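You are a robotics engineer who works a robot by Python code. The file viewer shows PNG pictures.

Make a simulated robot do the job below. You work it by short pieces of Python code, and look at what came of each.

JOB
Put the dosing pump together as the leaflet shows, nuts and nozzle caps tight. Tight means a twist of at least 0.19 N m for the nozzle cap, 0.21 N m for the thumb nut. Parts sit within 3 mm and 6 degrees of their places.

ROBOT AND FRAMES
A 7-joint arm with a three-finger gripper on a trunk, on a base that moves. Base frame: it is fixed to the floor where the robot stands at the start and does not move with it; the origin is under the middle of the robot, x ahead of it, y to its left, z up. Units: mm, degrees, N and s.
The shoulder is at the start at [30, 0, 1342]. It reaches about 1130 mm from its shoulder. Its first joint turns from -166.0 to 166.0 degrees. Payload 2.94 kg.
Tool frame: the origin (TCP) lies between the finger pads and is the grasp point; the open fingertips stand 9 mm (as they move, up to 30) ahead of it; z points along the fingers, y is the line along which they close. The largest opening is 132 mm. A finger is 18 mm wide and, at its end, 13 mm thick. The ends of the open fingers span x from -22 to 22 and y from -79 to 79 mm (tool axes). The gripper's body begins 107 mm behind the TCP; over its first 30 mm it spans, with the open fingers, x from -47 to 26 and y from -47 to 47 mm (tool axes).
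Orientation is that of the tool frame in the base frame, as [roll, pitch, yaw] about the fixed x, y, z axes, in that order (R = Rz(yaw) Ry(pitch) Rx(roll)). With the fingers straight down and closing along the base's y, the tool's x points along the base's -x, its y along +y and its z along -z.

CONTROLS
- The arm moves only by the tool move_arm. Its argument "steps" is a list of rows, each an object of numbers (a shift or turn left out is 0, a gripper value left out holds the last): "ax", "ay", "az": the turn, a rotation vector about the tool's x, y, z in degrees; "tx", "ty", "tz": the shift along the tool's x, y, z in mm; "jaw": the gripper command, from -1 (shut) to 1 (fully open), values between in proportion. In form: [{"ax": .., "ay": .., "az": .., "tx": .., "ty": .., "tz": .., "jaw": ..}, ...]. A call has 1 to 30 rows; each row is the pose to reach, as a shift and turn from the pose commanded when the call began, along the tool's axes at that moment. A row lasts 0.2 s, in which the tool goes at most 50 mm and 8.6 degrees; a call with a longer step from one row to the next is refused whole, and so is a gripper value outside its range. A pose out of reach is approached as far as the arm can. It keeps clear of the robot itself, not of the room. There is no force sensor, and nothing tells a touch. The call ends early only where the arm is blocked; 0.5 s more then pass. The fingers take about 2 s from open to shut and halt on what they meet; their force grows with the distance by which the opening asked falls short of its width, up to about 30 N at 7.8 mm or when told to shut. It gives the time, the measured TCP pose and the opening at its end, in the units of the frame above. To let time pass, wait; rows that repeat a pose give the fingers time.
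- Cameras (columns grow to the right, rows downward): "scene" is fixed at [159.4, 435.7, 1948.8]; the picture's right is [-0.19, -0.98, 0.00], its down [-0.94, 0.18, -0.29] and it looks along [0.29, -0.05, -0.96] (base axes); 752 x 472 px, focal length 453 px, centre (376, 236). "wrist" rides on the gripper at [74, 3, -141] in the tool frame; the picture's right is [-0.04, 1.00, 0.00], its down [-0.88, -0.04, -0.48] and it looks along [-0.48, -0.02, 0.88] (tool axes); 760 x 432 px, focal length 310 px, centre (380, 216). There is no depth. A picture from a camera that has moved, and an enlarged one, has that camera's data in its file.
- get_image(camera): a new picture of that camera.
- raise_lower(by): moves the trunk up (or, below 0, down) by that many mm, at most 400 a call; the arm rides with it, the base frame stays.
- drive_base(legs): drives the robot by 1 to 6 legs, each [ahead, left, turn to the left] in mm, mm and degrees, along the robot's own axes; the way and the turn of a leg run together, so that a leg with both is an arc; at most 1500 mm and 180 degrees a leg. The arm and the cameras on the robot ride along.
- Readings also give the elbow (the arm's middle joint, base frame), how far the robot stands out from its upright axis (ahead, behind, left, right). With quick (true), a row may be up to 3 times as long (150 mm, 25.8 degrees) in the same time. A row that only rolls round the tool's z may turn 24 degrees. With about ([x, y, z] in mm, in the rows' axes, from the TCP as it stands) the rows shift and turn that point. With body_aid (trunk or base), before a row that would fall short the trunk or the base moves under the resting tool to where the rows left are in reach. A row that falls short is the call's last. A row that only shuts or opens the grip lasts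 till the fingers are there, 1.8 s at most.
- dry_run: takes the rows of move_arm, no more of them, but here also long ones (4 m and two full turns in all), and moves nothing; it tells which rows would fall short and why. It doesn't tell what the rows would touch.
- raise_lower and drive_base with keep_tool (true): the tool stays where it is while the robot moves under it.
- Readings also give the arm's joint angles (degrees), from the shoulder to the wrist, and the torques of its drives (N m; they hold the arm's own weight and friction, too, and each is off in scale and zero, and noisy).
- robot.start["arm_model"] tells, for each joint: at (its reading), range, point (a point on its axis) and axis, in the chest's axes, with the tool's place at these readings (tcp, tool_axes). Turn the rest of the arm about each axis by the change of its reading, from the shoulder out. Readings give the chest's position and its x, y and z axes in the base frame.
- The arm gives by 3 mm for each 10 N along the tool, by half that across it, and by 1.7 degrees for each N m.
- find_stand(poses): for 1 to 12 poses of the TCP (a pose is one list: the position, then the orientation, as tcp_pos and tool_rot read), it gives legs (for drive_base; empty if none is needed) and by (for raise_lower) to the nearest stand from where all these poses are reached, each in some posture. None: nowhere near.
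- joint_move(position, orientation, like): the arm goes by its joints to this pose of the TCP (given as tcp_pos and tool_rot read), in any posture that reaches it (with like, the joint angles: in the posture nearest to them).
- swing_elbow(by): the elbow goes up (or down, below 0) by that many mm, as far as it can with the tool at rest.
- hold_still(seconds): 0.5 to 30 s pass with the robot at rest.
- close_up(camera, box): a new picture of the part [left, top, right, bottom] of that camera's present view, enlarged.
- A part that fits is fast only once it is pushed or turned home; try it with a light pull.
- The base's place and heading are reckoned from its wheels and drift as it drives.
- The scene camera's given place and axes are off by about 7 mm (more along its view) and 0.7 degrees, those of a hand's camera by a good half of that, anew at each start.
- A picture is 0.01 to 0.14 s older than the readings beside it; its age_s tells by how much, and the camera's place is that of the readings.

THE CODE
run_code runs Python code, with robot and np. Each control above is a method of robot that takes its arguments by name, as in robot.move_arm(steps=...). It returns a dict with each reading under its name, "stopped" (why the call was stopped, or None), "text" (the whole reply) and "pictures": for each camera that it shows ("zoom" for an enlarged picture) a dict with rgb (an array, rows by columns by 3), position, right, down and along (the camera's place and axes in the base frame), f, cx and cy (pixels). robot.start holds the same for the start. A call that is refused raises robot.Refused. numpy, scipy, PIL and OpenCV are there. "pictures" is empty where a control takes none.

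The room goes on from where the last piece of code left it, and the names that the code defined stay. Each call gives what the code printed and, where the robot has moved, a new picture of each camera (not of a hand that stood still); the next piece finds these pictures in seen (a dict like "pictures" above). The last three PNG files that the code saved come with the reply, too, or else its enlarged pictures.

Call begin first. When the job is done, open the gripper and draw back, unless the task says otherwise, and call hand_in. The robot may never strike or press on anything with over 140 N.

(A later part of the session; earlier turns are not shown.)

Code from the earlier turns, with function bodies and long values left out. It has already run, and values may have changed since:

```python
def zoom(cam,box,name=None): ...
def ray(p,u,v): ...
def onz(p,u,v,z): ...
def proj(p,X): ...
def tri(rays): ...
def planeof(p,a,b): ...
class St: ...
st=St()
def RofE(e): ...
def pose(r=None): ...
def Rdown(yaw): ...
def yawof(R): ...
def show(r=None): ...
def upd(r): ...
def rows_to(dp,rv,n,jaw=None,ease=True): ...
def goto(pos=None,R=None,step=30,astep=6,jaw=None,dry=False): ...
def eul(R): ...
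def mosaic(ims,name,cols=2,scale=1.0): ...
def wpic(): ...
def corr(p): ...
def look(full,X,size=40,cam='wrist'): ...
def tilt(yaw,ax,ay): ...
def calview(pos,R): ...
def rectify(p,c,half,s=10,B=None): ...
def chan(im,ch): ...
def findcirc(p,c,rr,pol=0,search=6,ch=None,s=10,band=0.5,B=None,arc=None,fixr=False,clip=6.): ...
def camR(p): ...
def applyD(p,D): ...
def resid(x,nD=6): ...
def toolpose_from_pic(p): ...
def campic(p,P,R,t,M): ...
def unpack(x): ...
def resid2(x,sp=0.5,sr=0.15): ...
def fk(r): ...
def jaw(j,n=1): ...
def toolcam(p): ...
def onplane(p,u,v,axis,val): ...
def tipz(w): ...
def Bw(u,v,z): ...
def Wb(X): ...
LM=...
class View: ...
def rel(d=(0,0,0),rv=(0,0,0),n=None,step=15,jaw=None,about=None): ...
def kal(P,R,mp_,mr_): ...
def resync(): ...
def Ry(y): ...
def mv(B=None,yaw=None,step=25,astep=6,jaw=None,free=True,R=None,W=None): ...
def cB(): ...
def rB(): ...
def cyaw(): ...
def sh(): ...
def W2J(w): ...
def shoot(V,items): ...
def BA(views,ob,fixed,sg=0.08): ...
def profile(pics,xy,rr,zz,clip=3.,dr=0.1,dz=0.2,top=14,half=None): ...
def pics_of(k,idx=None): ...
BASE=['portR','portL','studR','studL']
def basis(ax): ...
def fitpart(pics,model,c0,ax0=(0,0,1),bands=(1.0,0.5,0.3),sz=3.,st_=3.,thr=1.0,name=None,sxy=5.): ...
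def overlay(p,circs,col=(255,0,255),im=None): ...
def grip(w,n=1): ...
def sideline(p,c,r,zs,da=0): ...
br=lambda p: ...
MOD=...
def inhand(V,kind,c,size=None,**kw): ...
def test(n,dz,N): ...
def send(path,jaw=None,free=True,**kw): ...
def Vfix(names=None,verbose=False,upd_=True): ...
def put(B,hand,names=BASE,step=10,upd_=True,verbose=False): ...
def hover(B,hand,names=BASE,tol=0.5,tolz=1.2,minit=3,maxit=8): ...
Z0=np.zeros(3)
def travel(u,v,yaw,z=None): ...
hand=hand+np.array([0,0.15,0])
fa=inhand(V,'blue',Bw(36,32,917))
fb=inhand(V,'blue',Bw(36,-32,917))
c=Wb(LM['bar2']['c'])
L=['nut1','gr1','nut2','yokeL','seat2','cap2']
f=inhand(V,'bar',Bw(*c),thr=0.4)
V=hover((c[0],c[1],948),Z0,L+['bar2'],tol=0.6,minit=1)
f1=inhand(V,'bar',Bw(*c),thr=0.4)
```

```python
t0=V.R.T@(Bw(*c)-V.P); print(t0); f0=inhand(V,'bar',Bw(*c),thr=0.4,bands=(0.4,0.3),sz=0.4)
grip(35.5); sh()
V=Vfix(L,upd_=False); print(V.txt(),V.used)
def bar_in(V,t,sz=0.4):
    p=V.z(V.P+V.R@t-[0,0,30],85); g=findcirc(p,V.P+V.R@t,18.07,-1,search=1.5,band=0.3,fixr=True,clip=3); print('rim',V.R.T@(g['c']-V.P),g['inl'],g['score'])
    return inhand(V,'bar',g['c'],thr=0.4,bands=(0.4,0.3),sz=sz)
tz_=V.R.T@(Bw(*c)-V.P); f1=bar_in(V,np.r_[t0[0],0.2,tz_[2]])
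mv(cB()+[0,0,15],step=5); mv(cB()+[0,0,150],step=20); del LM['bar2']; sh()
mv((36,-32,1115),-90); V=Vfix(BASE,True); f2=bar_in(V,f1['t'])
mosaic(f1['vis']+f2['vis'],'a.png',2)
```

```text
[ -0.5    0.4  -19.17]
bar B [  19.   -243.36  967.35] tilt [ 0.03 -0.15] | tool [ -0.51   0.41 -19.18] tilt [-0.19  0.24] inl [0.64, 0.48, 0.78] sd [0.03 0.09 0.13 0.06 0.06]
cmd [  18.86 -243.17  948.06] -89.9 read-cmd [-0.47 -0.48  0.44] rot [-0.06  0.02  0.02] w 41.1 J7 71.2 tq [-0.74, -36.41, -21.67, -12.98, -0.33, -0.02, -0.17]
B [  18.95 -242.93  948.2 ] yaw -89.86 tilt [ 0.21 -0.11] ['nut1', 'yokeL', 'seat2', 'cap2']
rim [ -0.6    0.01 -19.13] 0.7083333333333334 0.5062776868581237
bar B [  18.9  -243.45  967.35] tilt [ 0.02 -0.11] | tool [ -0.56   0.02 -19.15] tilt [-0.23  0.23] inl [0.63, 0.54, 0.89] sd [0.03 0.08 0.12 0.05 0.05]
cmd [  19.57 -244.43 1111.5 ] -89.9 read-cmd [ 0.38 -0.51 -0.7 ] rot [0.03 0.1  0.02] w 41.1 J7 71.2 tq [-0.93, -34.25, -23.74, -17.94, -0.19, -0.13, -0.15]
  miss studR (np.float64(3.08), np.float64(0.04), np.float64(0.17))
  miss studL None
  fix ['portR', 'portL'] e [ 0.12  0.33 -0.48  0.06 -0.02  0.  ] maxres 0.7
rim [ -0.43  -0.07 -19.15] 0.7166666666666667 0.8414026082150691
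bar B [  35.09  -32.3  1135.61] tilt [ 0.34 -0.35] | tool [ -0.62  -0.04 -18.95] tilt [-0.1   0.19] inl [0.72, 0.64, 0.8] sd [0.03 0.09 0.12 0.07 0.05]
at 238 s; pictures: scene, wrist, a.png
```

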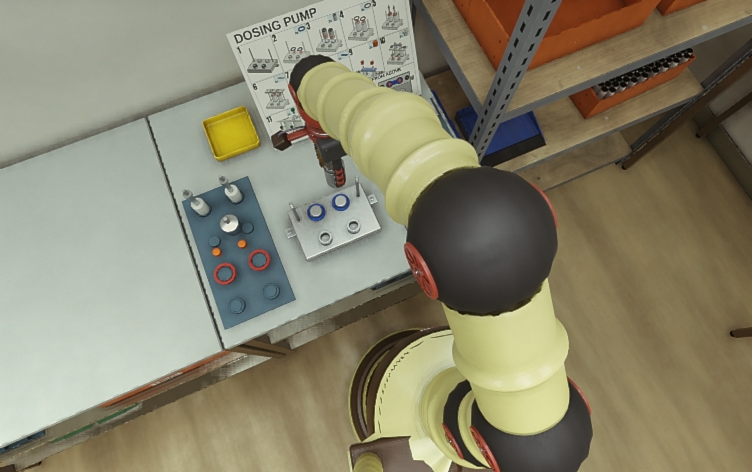

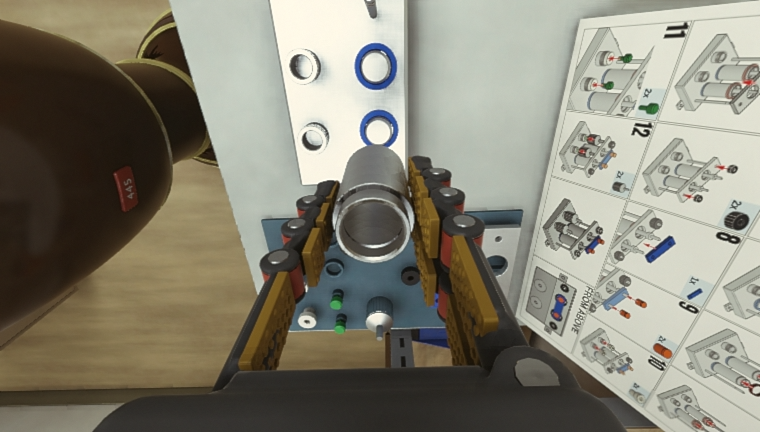

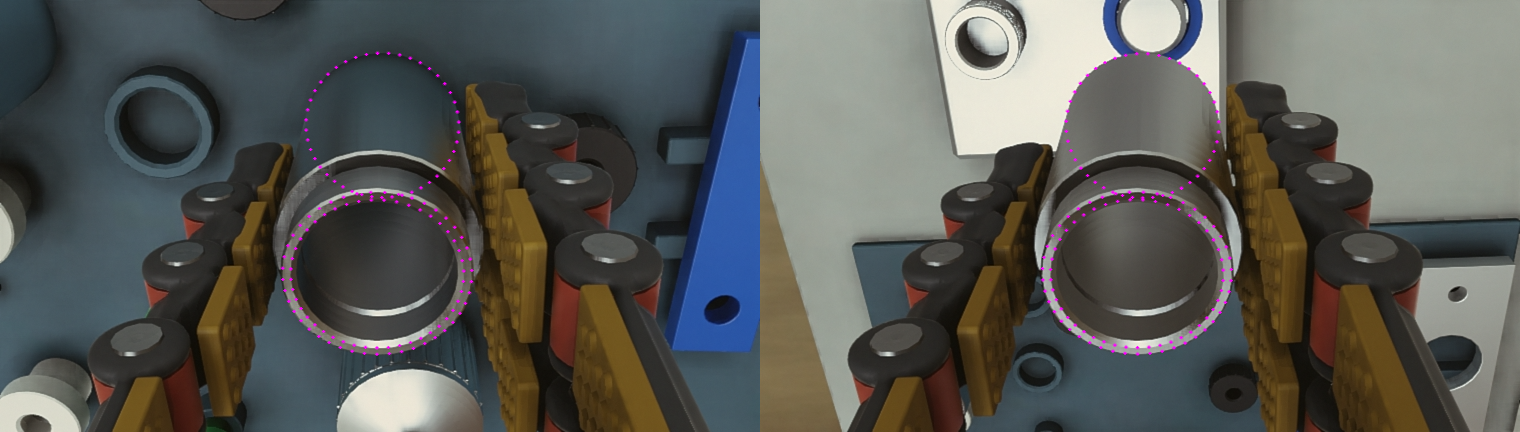

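```python
hand=((f1['t']-80.4*f1['ta'])+(f2['t']-80.4*f2['ta']))/2; print(hand)
V=put((36,-32,945),hand,step=20); V=hover((36,-32,928),hand); print(V.used)
V=put((36,-32,921),hand,upd_=False)
V=put((36,-32,916.5),hand,upd_=False); f=bar_in(V,f2['t'])
mosaic(f['vis'],'a.png',1)
```

```text
[-0.36 -0.3  61.35]
at [ 37.39 -30.82 943.82] err [ 1.39  1.18 -1.18] tilt [-0.26  0.05] n 3 w 41.1 tq [-0.89, -36.02, -24.04, -15.42, -0.24, 0.11, -0.19]
at [ 35.18 -31.29 927.93] err [-0.82  0.71 -0.07] tilt [-0.31  0.04] n 3 w 41.1 tq [-0.11, -37.12, -23.58, -14.54, -0.03, -0.03, -0.27]
at [ 34.65 -31.82 927.72] err [-1.35  0.18 -0.58] tilt [-0.22  0.05] n 3 w 41.1 tq [-0.53, -36.27, -23.49, -15.17, -0.09, 0.11, -0.22]
at [ 35.69 -32.48 927.62] err [-0.31 -0.48 -0.38] tilt [-0.28  0.07] n 3 w 41.1 tq [-0.92, -35.88, -23.52, -15.21, -0.16, 0.03, -0.23]
at [ 35.85 -32.54 927.71] err [-0.15 -0.54 -0.59] tilt [-0.26  0.06] n 3 w 41.1 tq [-1.42, -36.21, -23.35, -15.57, -0.13, 0.09, -0.19]
at [ 36.29 -32.32 927.75] err [ 0.29 -0.32 -0.25] tilt [-0.26  0.07] n 3 w 41.1 tq [-0.58, -35.63, -24.01, -15.65, -0.11, 0.05, -0.27]
['portR', 'portL', 'studR']
at [ 36.72 -32.22 921.05] err [ 0.72 -0.22  0.05] tilt [-0.36  0.01] n 3 w 41.1 tq [-1.4, -35.99, -23.68, -15.5, -0.09, -0.28, -0.16]
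at [ 36.3  -32.36 917.34] err [ 0.3  -0.36  0.84] tilt [-0.29  0.09] n 3 w 41.1 tq [-0.59, -36.27, -23.42, -14.29, -0.18, -0.07, -0.14]
rim [ -0.47   0.05 -18.95] 0.7 0.8103052482396946
bar B [ 37.09 -32.85 997.37] tilt [ 0.64 -0.27] | tool [ -0.72   0.08 -18.69] tilt [-0.18  0.35] inl [0.52, 0.64, 0.78] sd [0.03 0.08 0.13 0.06 0.06]
at 244 s; pictures: scene, wrist, a.png
```

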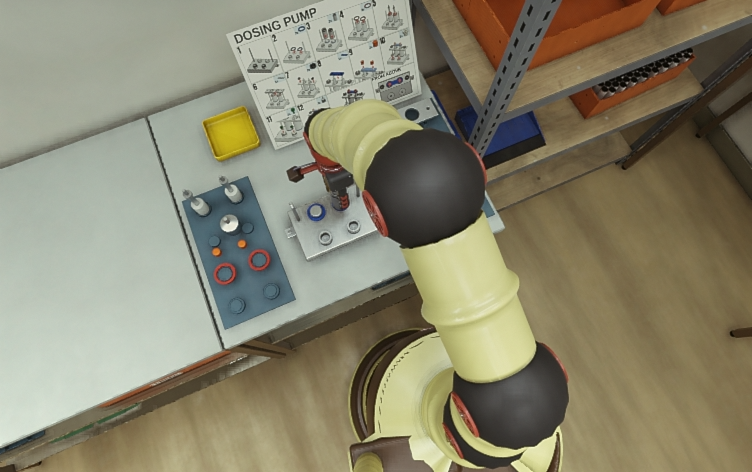

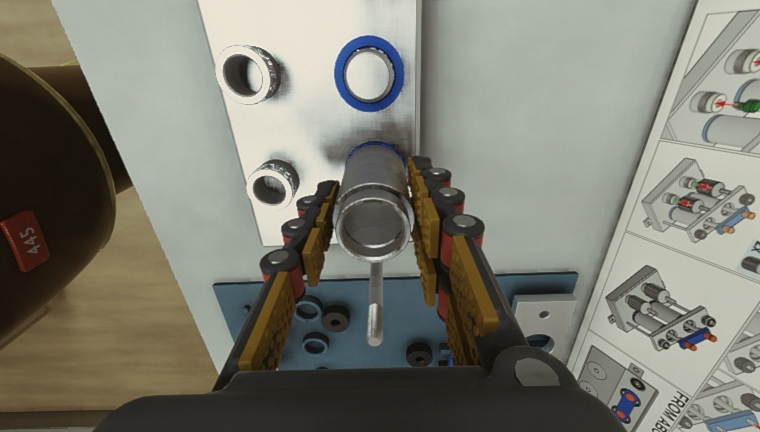

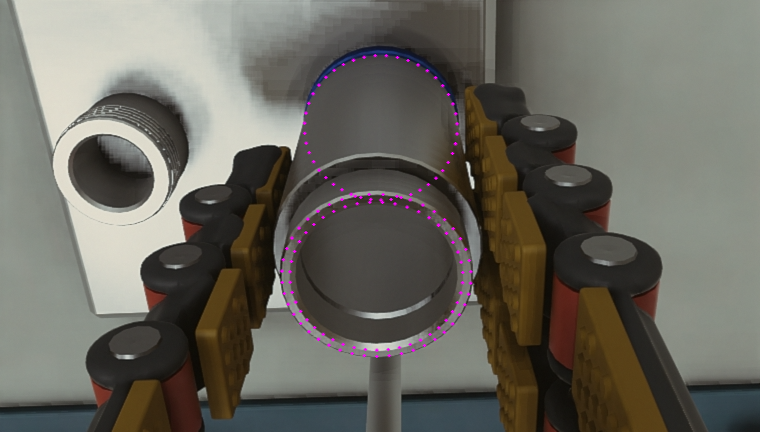

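```python
V=put((36.2,-32.2,914.8),hand,upd_=False)
grip(56); mv(cB()+[0,0,1.5]); mv(cB()+[0,0,65],step=8); V=Vfix(BASE)
p=V.z(Bw(36,-32,997.3),50); g=findcirc(p,Bw(36,-32,997.3),18.07,-1,search=2,band=0.3); print(Wb(g['c']),g['r'],g['inl'])
mosaic([g['vis']],'a.png',1)
```

```text
at [ 36.4  -32.45 917.27] err [ 0.2  -0.25  2.47] tilt [-0.2   0.02] n 3 w 41.1 tq [-1.0, -32.86, -20.82, -14.13, -0.18, -0.3, -0.18]
[ 36.36 -32.48 997.3 ] 18.065420482440718 1.0
at 248 s; pictures: scene, wrist, a.png
```

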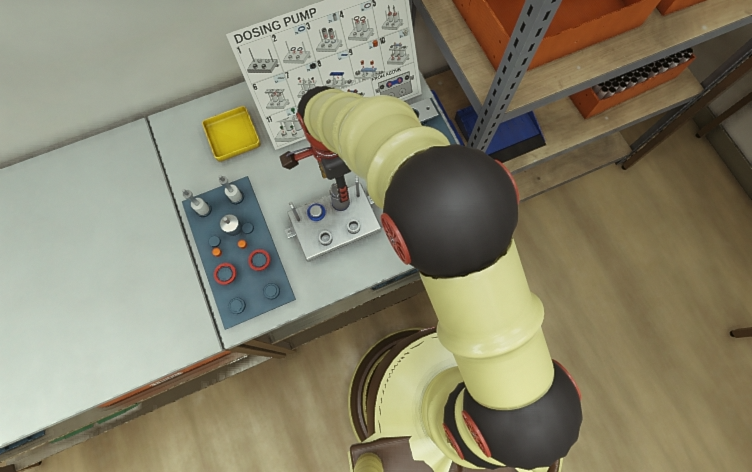

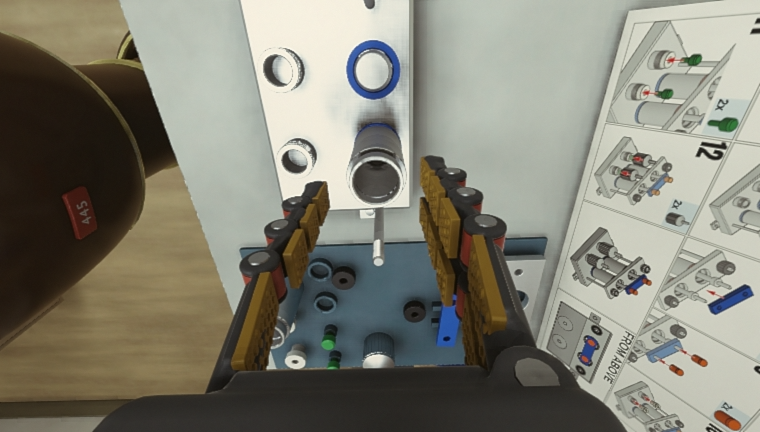

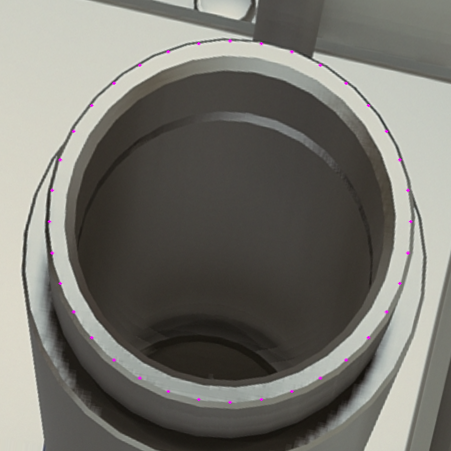

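```python
barR=g['c'].copy(); LM['barR']=dict(c=barR,r=18.07,pol=-1,s=0.1,band=0.3)
c=Wb(LM['bar1']['c']); L=['nut1','gr1','seat2','seat1','portR','cap2']
travel(c[0],c[1],0); V=put((c[0],c[1],1015),Z0,L+['bar1'],step=20)
V=put((c[0],c[1],975),Z0,L+['bar1']); V=hover((c[0],c[1],948),Z0,L+['bar1'],tol=0.6,minit=1); t0=V.R.T@(Bw(*c)-V.P); print(V.used)
grip(35.5); sh(); V=Vfix(L,upd_=False)
tz_=V.R.T@(Bw(*c)-V.P); f1=bar_in(V,np.r_[t0[0],0.1,tz_[2]])
mv(cB()+[0,0,15],step=5); mv(cB()+[0,0,150],step=20); del LM['bar1']; sh()
mv((36,32,1115),90); V=Vfix(BASE+['barR'],True); f2=bar_in(V,f1['t'])
mosaic(f1['vis']+f2['vis'],'a.png',2)
```

```text
at [ -85.43 -211.03 1012.77] err [ 1.99  0.37 -2.23] tilt [-0.15 -0.16] n 4 w 56.4 tq [-0.85, -25.8, -19.06, -12.71, -0.02, -0.03, -0.26]
at [ -86.89 -210.94  975.61] err [0.53 0.46 0.61] tilt [-0.16 -0.15] n 4 w 56.4 tq [-0.6, -27.31, -18.5, -11.42, -0.05, 0.01, -0.3]
at [ -86.48 -210.63  947.97] err [ 0.95  0.77 -0.03] tilt [-0.14 -0.15] n 3 w 56.4 tq [-0.69, -27.9, -18.55, -10.38, -0.08, -0.01, -0.27]
at [ -86.98 -211.28  947.85] err [ 0.44  0.11 -0.45] tilt [-0.08 -0.17] n 4 w 56.4 tq [-0.81, -26.9, -18.64, -10.5, -0.01, 0.03, -0.25]
['seat2', 'seat1', 'portR', 'bar1']
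cmd [ -87.29 -211.36  948.16] -0.1 read-cmd [ 0.48 -0.28  1.04] rot [-0.05 -0.03 -0.07] w 41.7 J7 -18.2 tq [-1.45, -26.24, -18.64, -10.82, 0.12, 0.1, -0.24]
rim [  0.93  -0.07 -19.22] 0.425 0.511904483008513
bar B [ -88.54 -211.55  968.47] tilt [-0.54 -0.05] | tool [  1.29   0.03 -20.32] tilt [ 0.73 -0.27] inl [0.57, 0.3, 0.65] sd [0.1  0.04 0.16 0.08 0.07]
cmd [ -90.59 -211.33 1113.69] -0.1 read-cmd [-1.67  0.02  0.21] rot [-0.04 -0.02  0.02] w 41.7 J7 -18.6 tq [-0.8, -23.73, -20.48, -17.43, -0.13, -0.01, -0.23]
  miss studR None
  miss studL (np.float64(3.08), np.float64(0.08), np.float64(0.41))
  fix ['portR', 'portL', 'barR'] e [ 0.09 -0.18  0.1  -0.09 -0.04  0.04] maxres 0.7
rim [  0.78  -0.02 -20.32] 0.6166666666666667 0.9665906848291627
bar B [  37.28   31.28 1135.52] tilt [ 0.15 -0.09] | tool [  0.27   0.04 -19.35] tilt [ 0.13 -0.16] inl [0.96, 0.94, 0.76] sd [0.02 0.06 0.11 0.05 0.05]
at 264 s; pictures: scene, wrist, a.png
```

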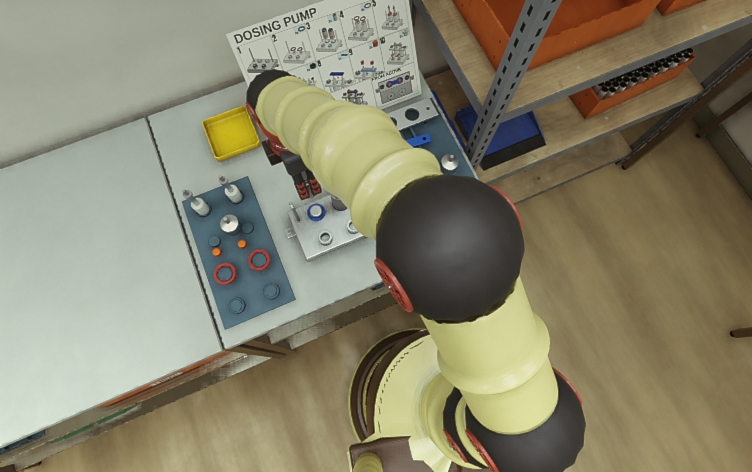

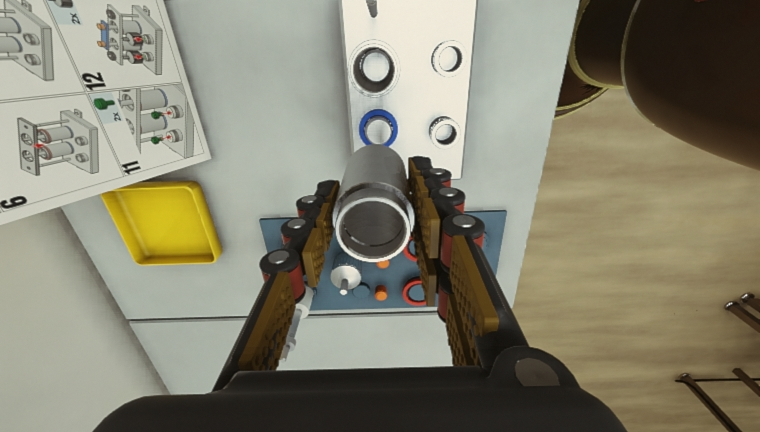

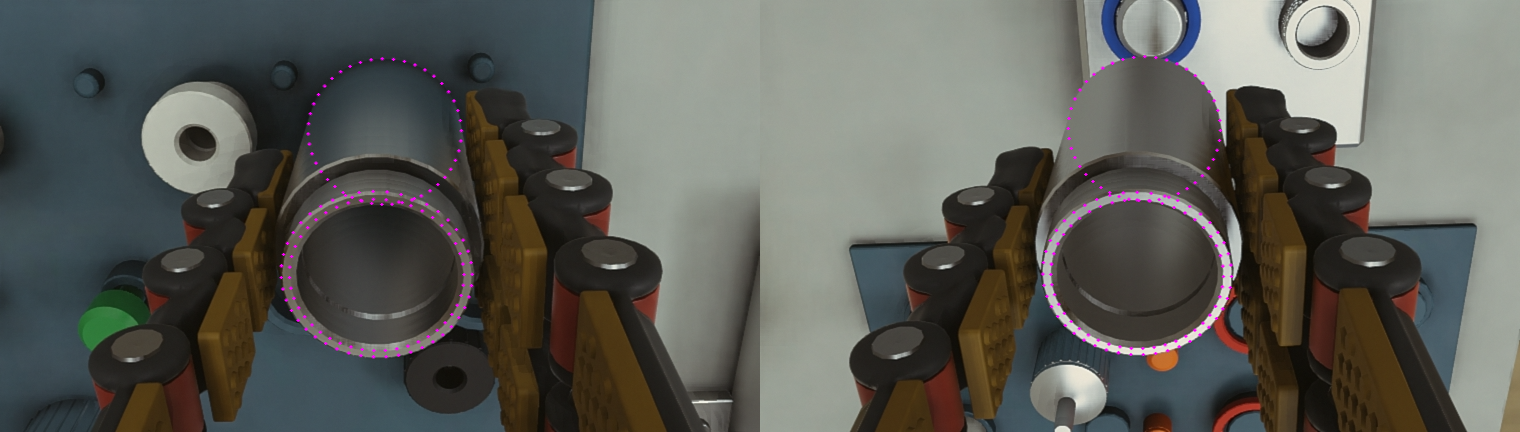

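```python
hand=f2['t']-80.4*f2['ta']; print(hand); L=BASE+['barR']
V=put((36,32,945),hand,L,step=20); V=hover((36,32,928),hand,L); print(V.used)
V=put((36,32,921),hand,L,upd_=False)
assert V.err[2]<2
V=put((36,32,915.7),hand,L,upd_=False); f=bar_in(V,f2['t'])
assert abs(V.err[2]+915.7-917.2)<1
grip(56); mv(cB()+[0,0,1.5]); mv(cB()+[0,0,65],step=8); V=Vfix(L)
p=V.z(Bw(36,32,997.3),50); g=findcirc(p,Bw(36,32,997.3),18.07,-1,search=2,band=0.3); print(Wb(g['c']),g['r'],g['inl'])
mosaic(f['vis']+[g['vis']],'a.png',2)
```

```text
[ 0.08  0.27 61.05]
at [ 36.07  31.4  942.97] err [ 0.07 -0.6  -2.03] tilt [-0.03  0.01] n 4 w 41.7 tq [-0.82, -36.31, -23.75, -14.99, -0.24, 0.18, -0.17]
at [ 35.18  31.76 927.89] err [-0.82 -0.24 -0.11] tilt [-0.2  -0.01] n 4 w 41.7 tq [-1.13, -37.42, -23.3, -14.51, -0.14, 0.01, -0.14]
at [ 35.72  31.86 928.11] err [-0.28 -0.14 -0.19] tilt [-0.05 -0.  ] n 4 w 41.7 tq [-0.57, -36.04, -23.33, -15.18, -0.07, 0.15, -0.27]
at [ 36.4   31.78 928.09] err [ 0.4  -0.22  0.09] tilt [-0.09  0.01] n 4 w 41.7 tq [-1.44, -37.14, -23.37, -14.74, -0.23, 0.01, -0.13]
['portR', 'portL', 'studL', 'barR']
at [ 36.62  32.19 920.33] err [ 0.62  0.19 -0.67] tilt [-0.09 -0.01] n 4 w 41.7 tq [-1.07, -37.42, -23.6, -14.8, -0.08, 0.03, -0.18]
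at [ 36.22  32.99 917.21] err [0.22 0.99 1.51] tilt [-0.14 -0.06] n 4 w 41.7 tq [-1.84, -34.39, -22.68, -15.05, 0.27, -0.73, -0.24]
rim [ -0.13   0.07 -19.35] 0.7833333333333333 0.9696661572335714
bar B [ 36.68  33.54 997.3 ] tilt [0.41 0.77] | tool [ -0.39  -0.   -19.04] tilt [-0.72 -0.27] inl [0.99, 1.0, 0.78] sd [0.02 0.06 0.1  0.04 0.06]
[ 36.41  32.46 997.3 ] 18.04450134587455 1.0
at 272 s; pictures: scene, wrist, a.png
```

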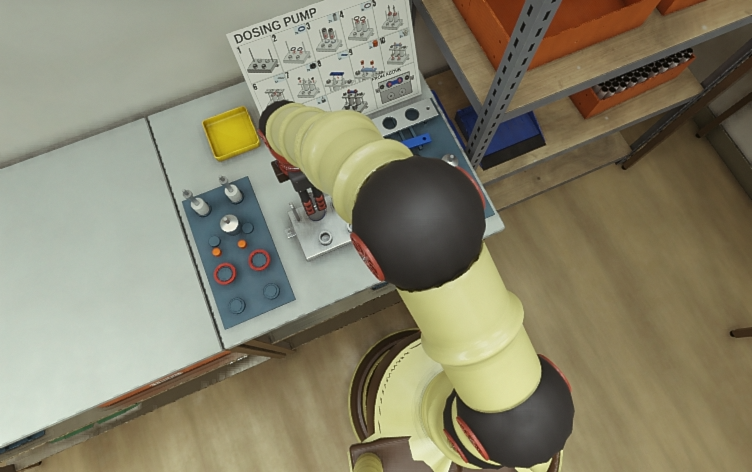

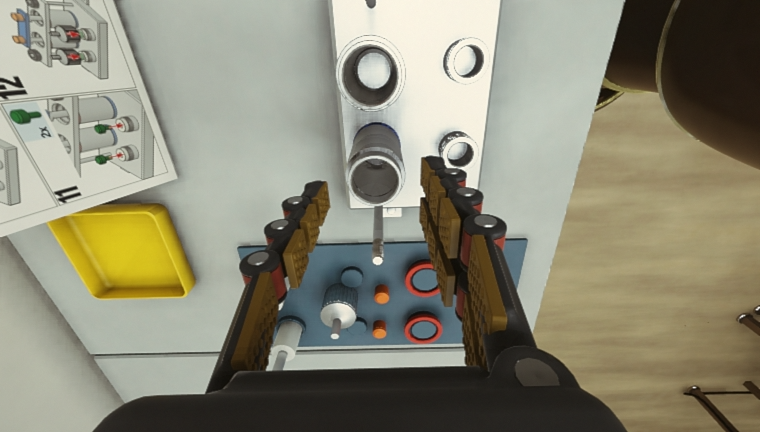

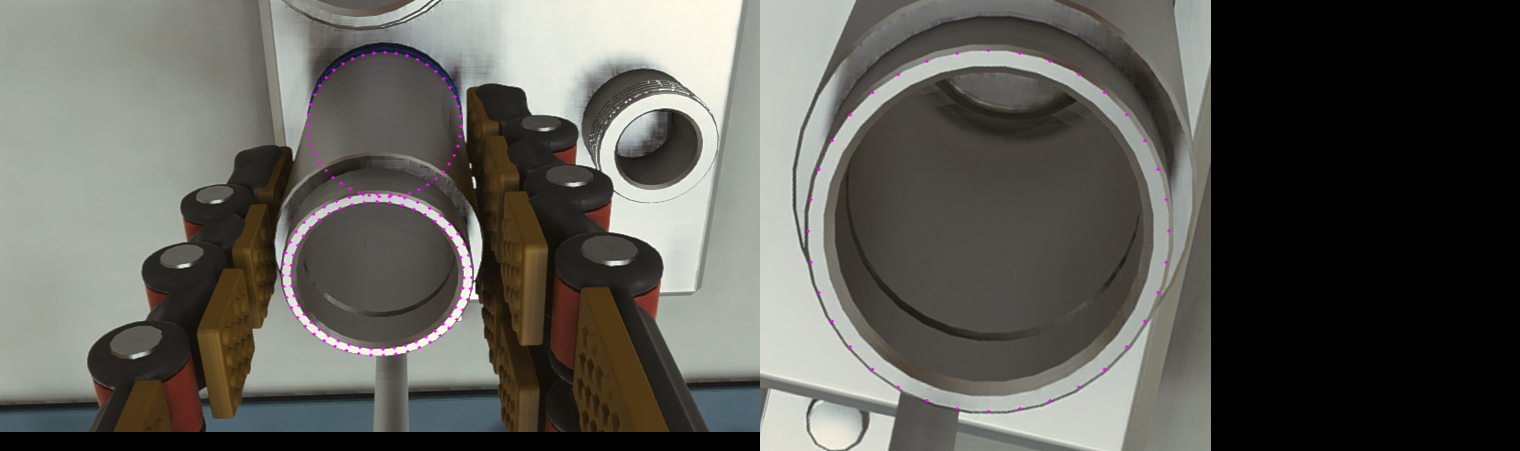

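```python
barL=g['c'].copy(); LM['barL']=dict(c=barL,r=18.07,pol=-1,s=0.1,band=0.3)
def pick_red(k,L):
    c=Wb(LM[k]['c']); travel(c[0],c[1],90); grip(60)
    mv((c[0],c[1],965),90); V=put((c[0],c[1],945),Z0,L); V=hover((c[0],c[1],921),Z0,L,tol=0.7,tolz=0.8,minit=1)
    grip(44.5); sh()
    V=Vfix(L,upd_=False); f1=inhand(V,'red',Bw(c[0],c[1],901.6))
    mv(cB()+[0,0,25],step=5); V=Vfix(L); f2=inhand(V,'red',V.P+V.R@f1['t']); del LM[k]
    mosaic(f1['vis']+f2['vis'],'a.png'); return f1,f2
f1,f2=pick_red('red1',['red1post','blue1post','blue2post','or1','cap1'])
```

```text
at [-16.86 199.69 944.86] err [-0.87 -0.15 -0.14] tilt [ 0.01 -0.01] n 3 w 60.5 tq [-0.65, -35.7, -21.11, -12.41, -0.2, 0.07, -0.21]
at [-16.82 199.75 921.54] err [-0.83 -0.09  0.54] tilt [ 0.01 -0.01] n 3 w 60.5 tq [-1.03, -37.08, -20.81, -12.31, -0.12, 0.0, -0.17]
at [-16.78 199.96 921.69] err [-0.8   0.12  0.39] tilt [0.09 0.04] n 3 w 60.5 tq [-0.86, -36.33, -21.6, -12.37, -0.08, 0.09, -0.26]
at [-16.51 199.82 921.8 ] err [-0.52 -0.02  0.8 ] tilt [0.05 0.05] n 3 w 60.5 tq [-0.71, -35.69, -21.81, -12.77, -0.07, 0.2, -0.21]
at [-16.   199.67 921.79] err [-0.01 -0.18  0.49] tilt [0.05 0.06] n 3 w 60.5 tq [-0.61, -36.75, -21.44, -12.64, -0.17, 0.05, -0.24]
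cmd [-15.99 199.8  921.42] 90.2 read-cmd [ 1.06 -0.6  -0.02] rot [0.08 0.24 0.06] w 48.9 J7 -60.6 tq [-1.25, -34.6, -20.18, -12.03, 0.06, 0.15, -0.21]
red B [-15.96 200.44 901.1 ] tilt [-0.45 -0.36] | tool [-1.72  0.31 20.82] tilt [0.37 0.6 ] inl [0.63, 1.0] sd [0.04 0.16 0.41 0.39 0.32]
red B [-16.16 200.77 922.97] tilt [-0.51 -2.04] | tool [-2.49  0.18 22.7 ] tilt [1.98 0.61] inl [0.67, 0.66] sd [0.05 0.14 0.33 0.36 0.41]
at 283 s; pictures: scene, wrist, a.png
```

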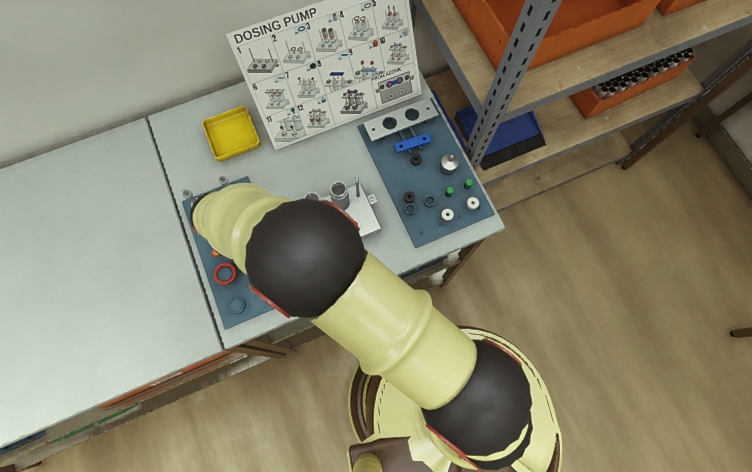

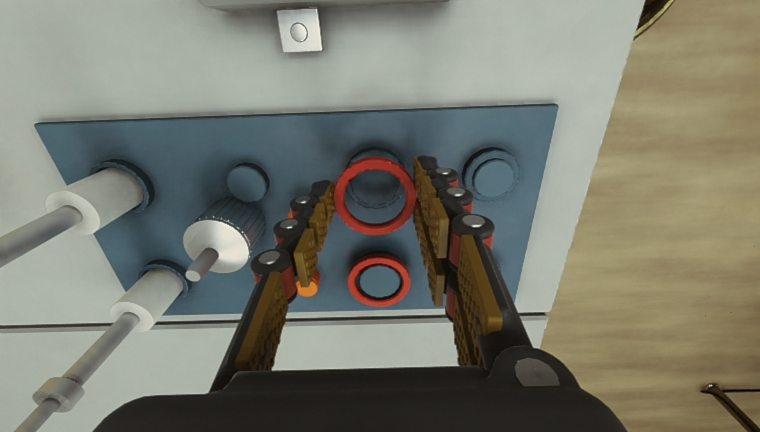

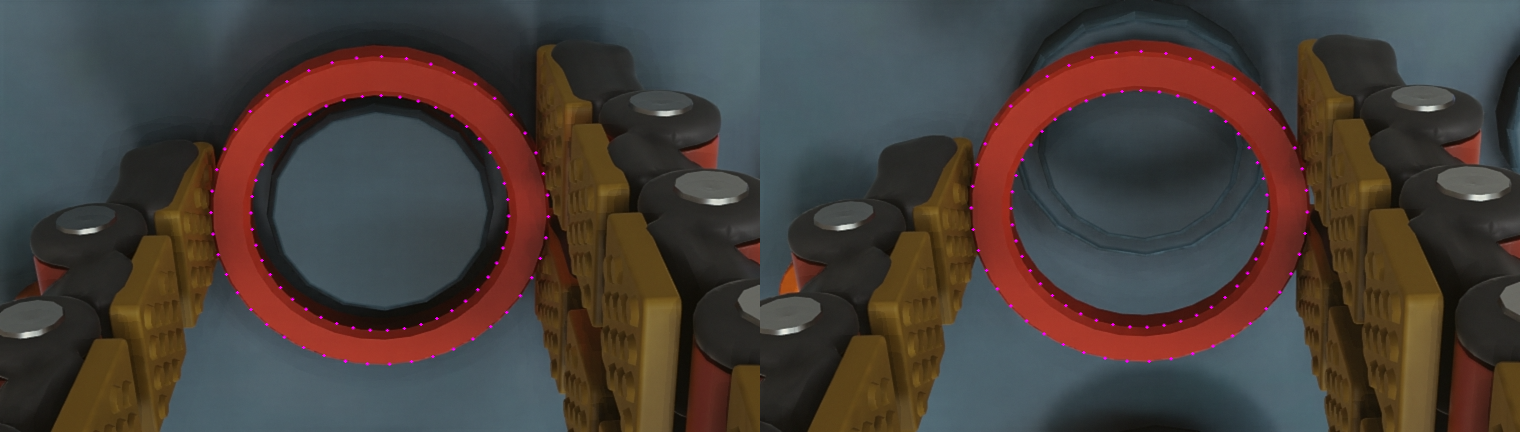

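```python
MOD['red']=[dict(r=24.93,dz=-0.7,pol=-1,ch=(1,-0.8,0)),dict(r=19.1,dz=-1.2,pol=1,ch=(1,-0.8,0),arc=[(-70,70)])]
f2=inhand(V if False else Vfix(['red1post','blue1post']),'red',st.cP+st.cR@f1['t'])
b=Wb(barL); travel(b[0],b[1],90,1085); V=Vfix(BASE+['barR'],True); f3=inhand(V,'red',V.P+V.R@f1['t'])
mosaic(f2['vis']+f3['vis'],'a.png')
```

```text
red B [-16.12 199.78 925.62] tilt [-0.65 -0.3 ] | tool [-1.64  0.32 20.64] tilt [0.25 0.7 ] inl [0.71, 1.0] sd [0.04 0.14 0.35 0.35 0.28]
  miss studR None
  miss studL (np.float64(3.11), np.float64(0.25), np.float64(0.35))
  fix ['portR', 'portL', 'barR'] e [ 0.06 -0.54 -0.18  0.04  0.01  0.03] maxres 0.7
red B [  38.25   32.81 1061.94] tilt [-0.26 -1.94] | tool [-2.4   0.14 22.54] tilt [1.89 0.32] inl [0.73, 0.55] sd [0.05 0.13 0.31 0.35 0.39]
at 287 s; pictures: scene, wrist, a.png
```

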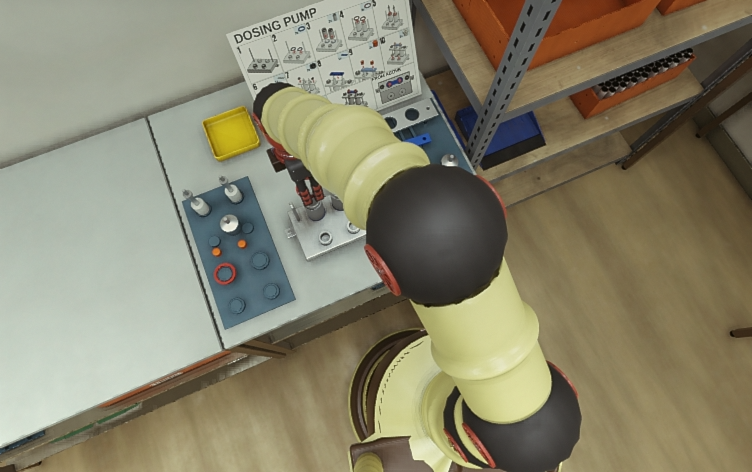

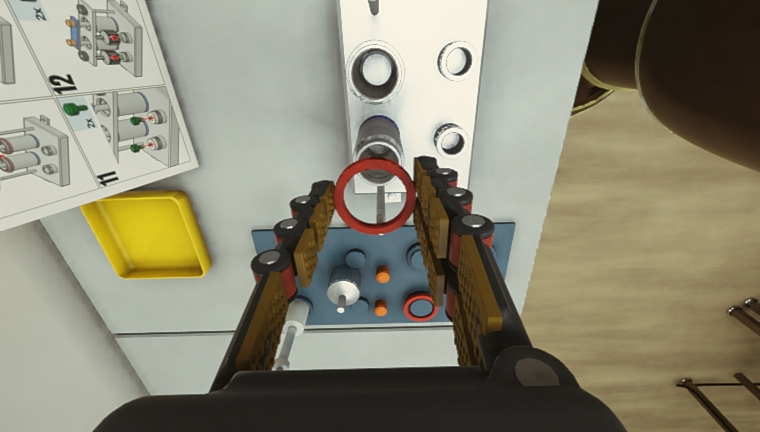

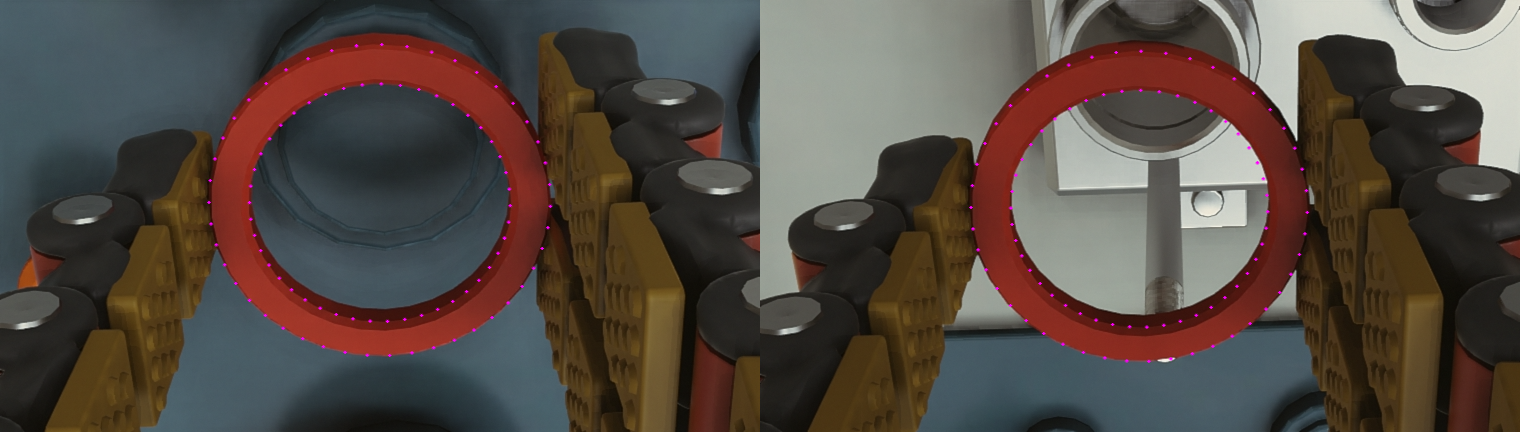

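```python
hand=np.array([-1.62,0.32,20.6]); L=BASE+['barR']
V=put((b[0],b[1],1020),hand,L,step=20); V=hover((b[0],b[1],1005.8),hand,L,tol=0.45); print(V.used)
V=put((b[0],b[1],998.5),hand,L,upd_=False); f=inhand(V,'red',V.P+V.R@hand,bands=(0.6,0.4,0.3),sz=1)
mosaic(f['vis'],'a.png',1)
```

```text
at [  35.3    35.05 1018.35] err [-1.11  2.58 -1.65] tilt [-0.13 -0.06] n 4 w 48.9 tq [-0.93, -33.64, -21.24, -14.85, -0.2, 0.07, -0.21]
at [  36.35   34.08 1005.25] err [-0.06  1.62 -0.55] tilt [-0.09 -0.03] n 4 w 48.9 tq [-0.99, -33.05, -22.13, -14.54, -0.26, 0.08, -0.2]
at [  35.92   34.47 1005.7 ] err [-0.5  2.  -0.4] tilt [-0.03 -0.03] n 4 w 48.9 tq [-0.6, -32.44, -22.02, -14.76, -0.06, 0.19, -0.32]
at [  36.22   34.3  1005.57] err [-0.19  1.83 -0.23] tilt [-0.06 -0.02] n 4 w 48.9 tq [-0.66, -33.59, -21.89, -14.17, -0.14, 0.0, -0.22]
at [  36.27   33.85 1005.83] err [-0.15  1.39 -0.27] tilt [-0.04 -0.03] n 4 w 48.9 tq [-1.1, -32.61, -21.8, -14.79, -0.06, 0.16, -0.26]
at [  36.74   32.67 1006.33] err [0.32 0.21 0.53] tilt [-0.04 -0.01] n 4 w 48.9 tq [-0.32, -32.32, -22.08, -15.42, -0.16, 0.23, -0.17]
['portR', 'portL', 'studL', 'barR']
at [  36.62   31.81 1000.95] err [ 0.2  -0.65  2.45] tilt [-0.12  0.04] n 4 w 48.9 tq [-0.1, -30.97, -19.23, -12.66, -0.4, -0.23, -0.26]
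red B [  36.59   31.56 1000.55] tilt [-0.58 -4.66] | tool [-1.37  0.35 21.01] tilt [4.63 0.72] inl [0.57, 1.0] sd [0.04 0.16 0.41 0.49 0.38]
at 291 s; pictures: scene, wrist, a.png
```

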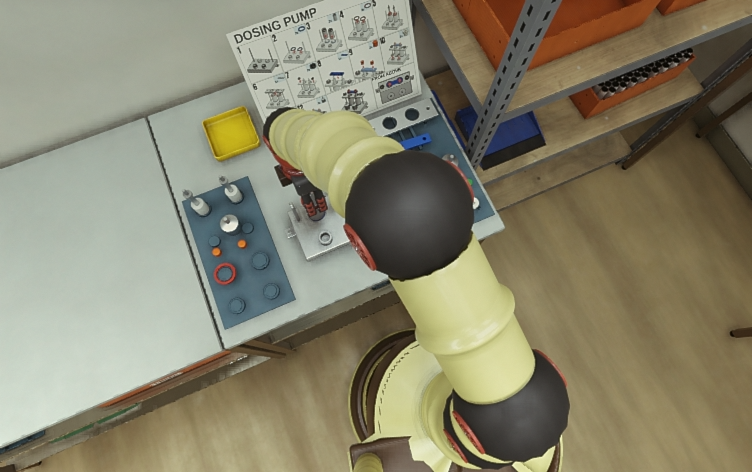

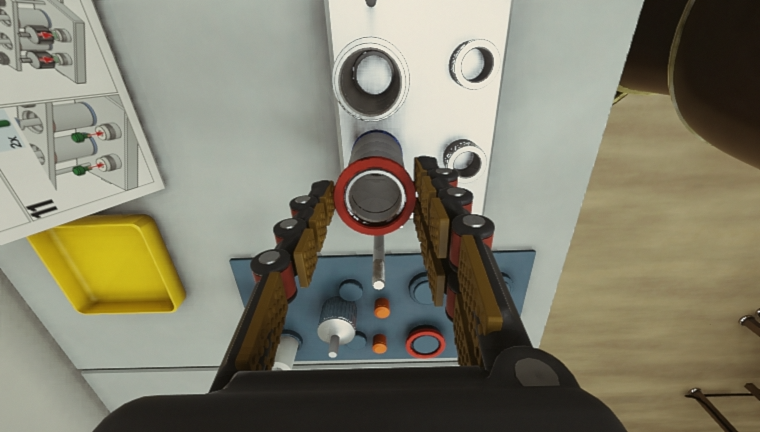

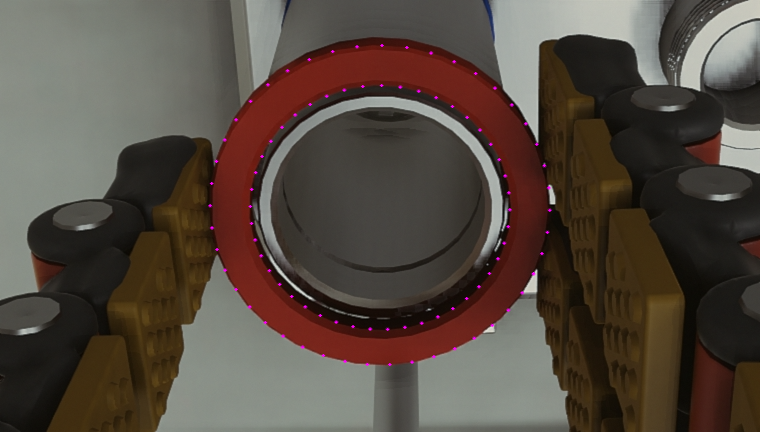

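```python
hand=f['t']-3*f['ta']+np.array([0,0,-3.]); print(hand)
V=put((b[0],b[1]+1.0,999.8),hand,L,upd_=False); f=inhand(V,'red',V.P+V.R@f['t'],bands=(0.6,0.4,0.3),sz=1,ax0=f['ax'])
V=put((b[0],b[1]+0.9,997),hand,L,upd_=False); f_=inhand(V,'red',V.P+V.R@f['t'],bands=(0.6,0.4,0.3),sz=1,ax0=f['ax'])
mosaic(f['vis']+f_['vis'],'a.png',2)
```

```text
[-1.62  0.31 21.  ]
at [ 36.48  33.38 998.3 ] err [ 0.06 -0.08 -1.5 ] tilt [-0.07 -0.07] n 4 w 48.9 tq [-0.43, -33.68, -21.68, -14.05, 0.0, 0.05, -0.23]
red B [ 36.46  33.01 998.09] tilt [-0.74 -7.18] | tool [-1.24  0.33 21.21] tilt [7.24 0.84] inl [0.59, 0.98] sd [0.04 0.12 0.42 0.56 0.43]
at [ 36.15  33.4  997.57] err [-0.27  0.04  0.57] tilt [-0.05 -0.06] n 4 w 48.9 tq [-1.1, -33.51, -21.44, -14.44, 0.02, 0.0, -0.3]
red B [ 36.23  33.28 996.6 ] tilt [-0.49 -8.21] | tool [-1.5   0.23 21.96] tilt [8.27 0.57] inl [0.62, 0.4] sd [0.05 0.1  0.39 0.58 0.53]
at 292 s; pictures: scene, wrist, a.png
```

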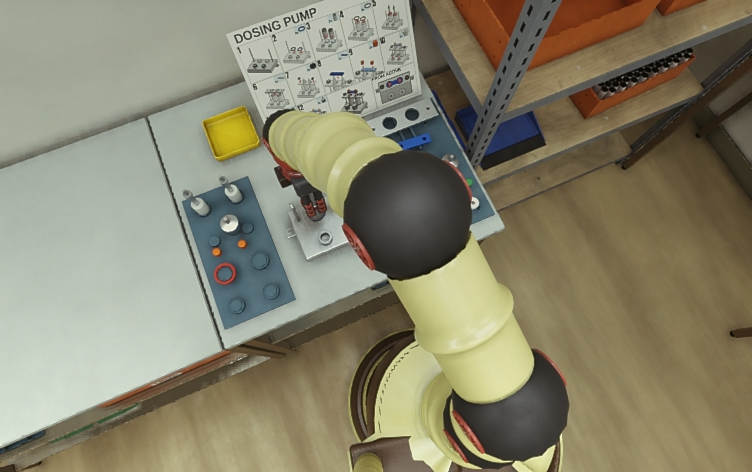

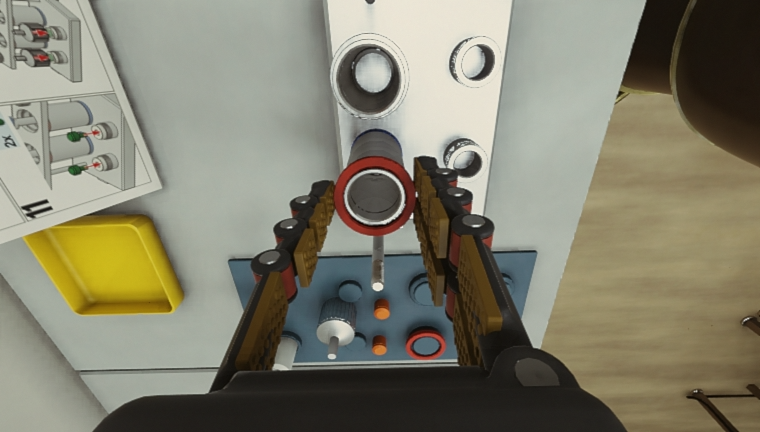

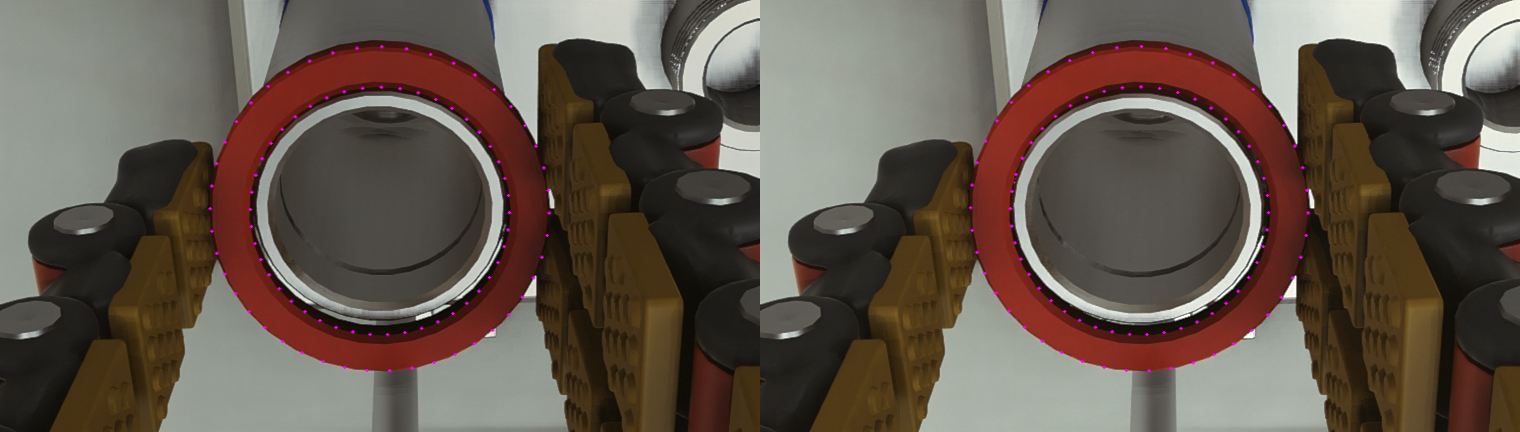

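```python
V=put((b[0],b[1]+0.6,994.5),hand,L,upd_=False); f=inhand(V,'red',V.P+V.R@f['t'],bands=(0.6,0.4,0.3),sz=1,ax0=f['ax'])
V=put((b[0],b[1]+0.6,992.3),hand,L,upd_=False); f_=inhand(V,'red',V.P+V.R@f['t'],bands=(1,0.6,0.4,0.3),sz=1,ax0=(f['ax']+[0,0,1])/2)
mosaic(f['vis']+f_['vis'],'a.png',2)
```

```text
at [ 36.8   32.86 995.6 ] err [ 0.39 -0.21  1.1 ] tilt [-0.07 -0.03] n 4 w 48.9 tq [-0.49, -34.39, -21.55, -14.71, -0.15, 0.07, -0.23]
red B [ 37.06  32.87 994.42] tilt [ 0.5  -8.39] | tool [-1.63  0.05 22.18] tilt [ 8.42 -0.4 ] inl [0.7, 0.19] sd [0.05 0.08 0.31 0.53 0.52]
at [ 36.42  32.15 994.11] err [ 0.   -0.92  1.81] tilt [-0.02  0.02] n 4 w 48.9 tq [-0.41, -32.57, -20.42, -13.11, -0.43, 0.25, -0.23]
red B [ 36.64  32.27 992.66] tilt [ 0.1  -8.54] | tool [-1.74  0.09 22.45] tilt [ 8.52 -0.05] inl [0.61, 0.09] sd [0.07 0.1  0.32 0.56 0.61]
at 293 s; pictures: scene, wrist, a.png
```

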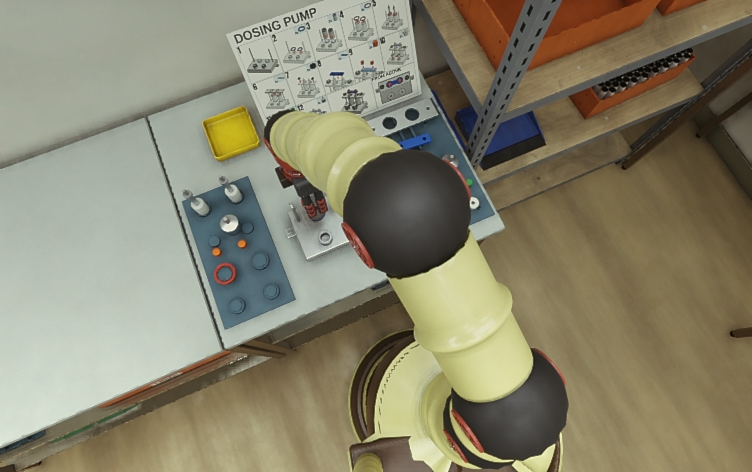

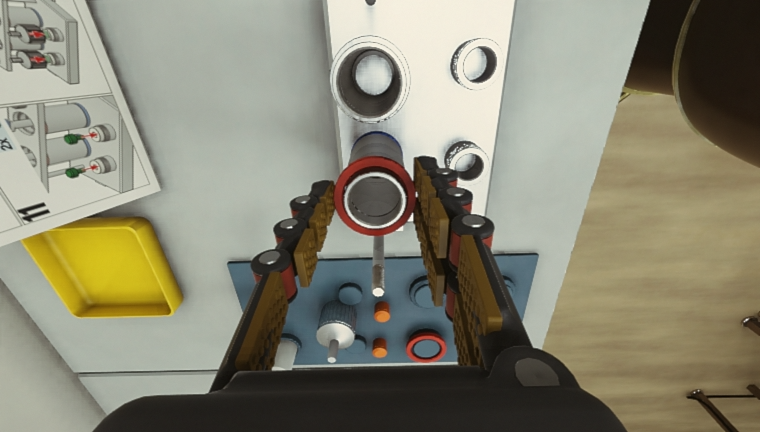

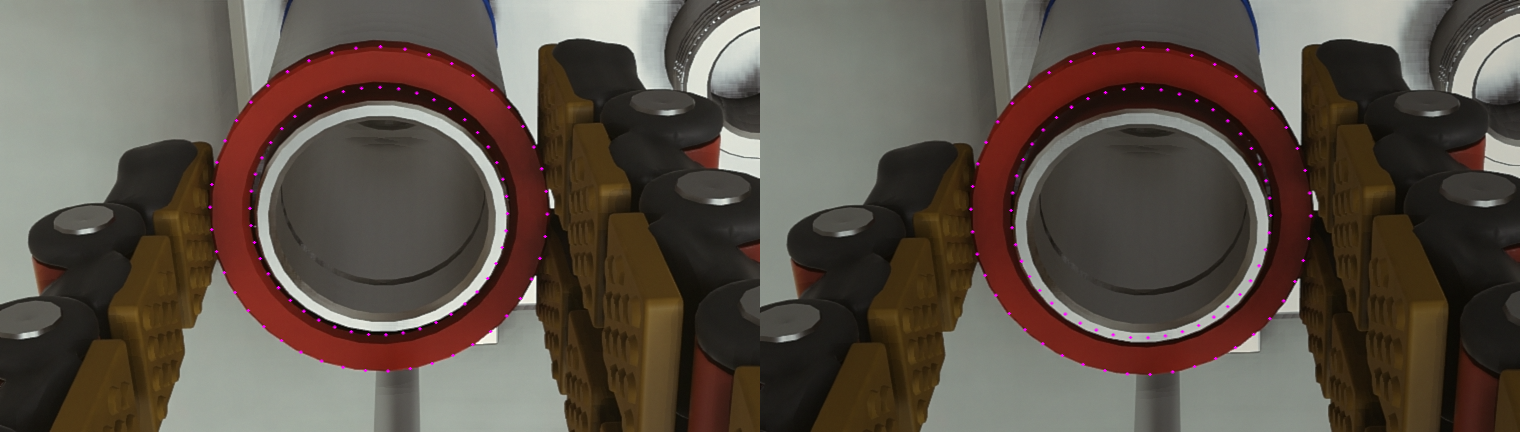

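```python
mv(cB()+[0,0,1],free=False); grip(60); mv(cB()+[0,0,45],step=8); V=Vfix(L)
MOD['redo']=[MOD['red'][0]]
f=inhand(V,'redo',Bw(b[0],b[1],992),bands=(1,0.5,0.3))
p=V.z(barL,50); g=findcirc(p,barL,18.07,-1,search=2,band=0.3); print(Wb(g['c']),g['r'],g['inl'])
mosaic(f['vis'],'a.png',1)
```

```text
redo B [ 36.51  32.47 991.8 ] tilt [ 0.1  -0.13] | tool [-2.1  -0.11 66.94] tilt [ 0.23 -0.04] inl [0.88] sd [0.04 0.11 0.32 0.39 0.41]
[ 36.42  32.38 997.3 ] 18.07013118174188 0.875
at 296 s; pictures: scene, wrist, a.png
```

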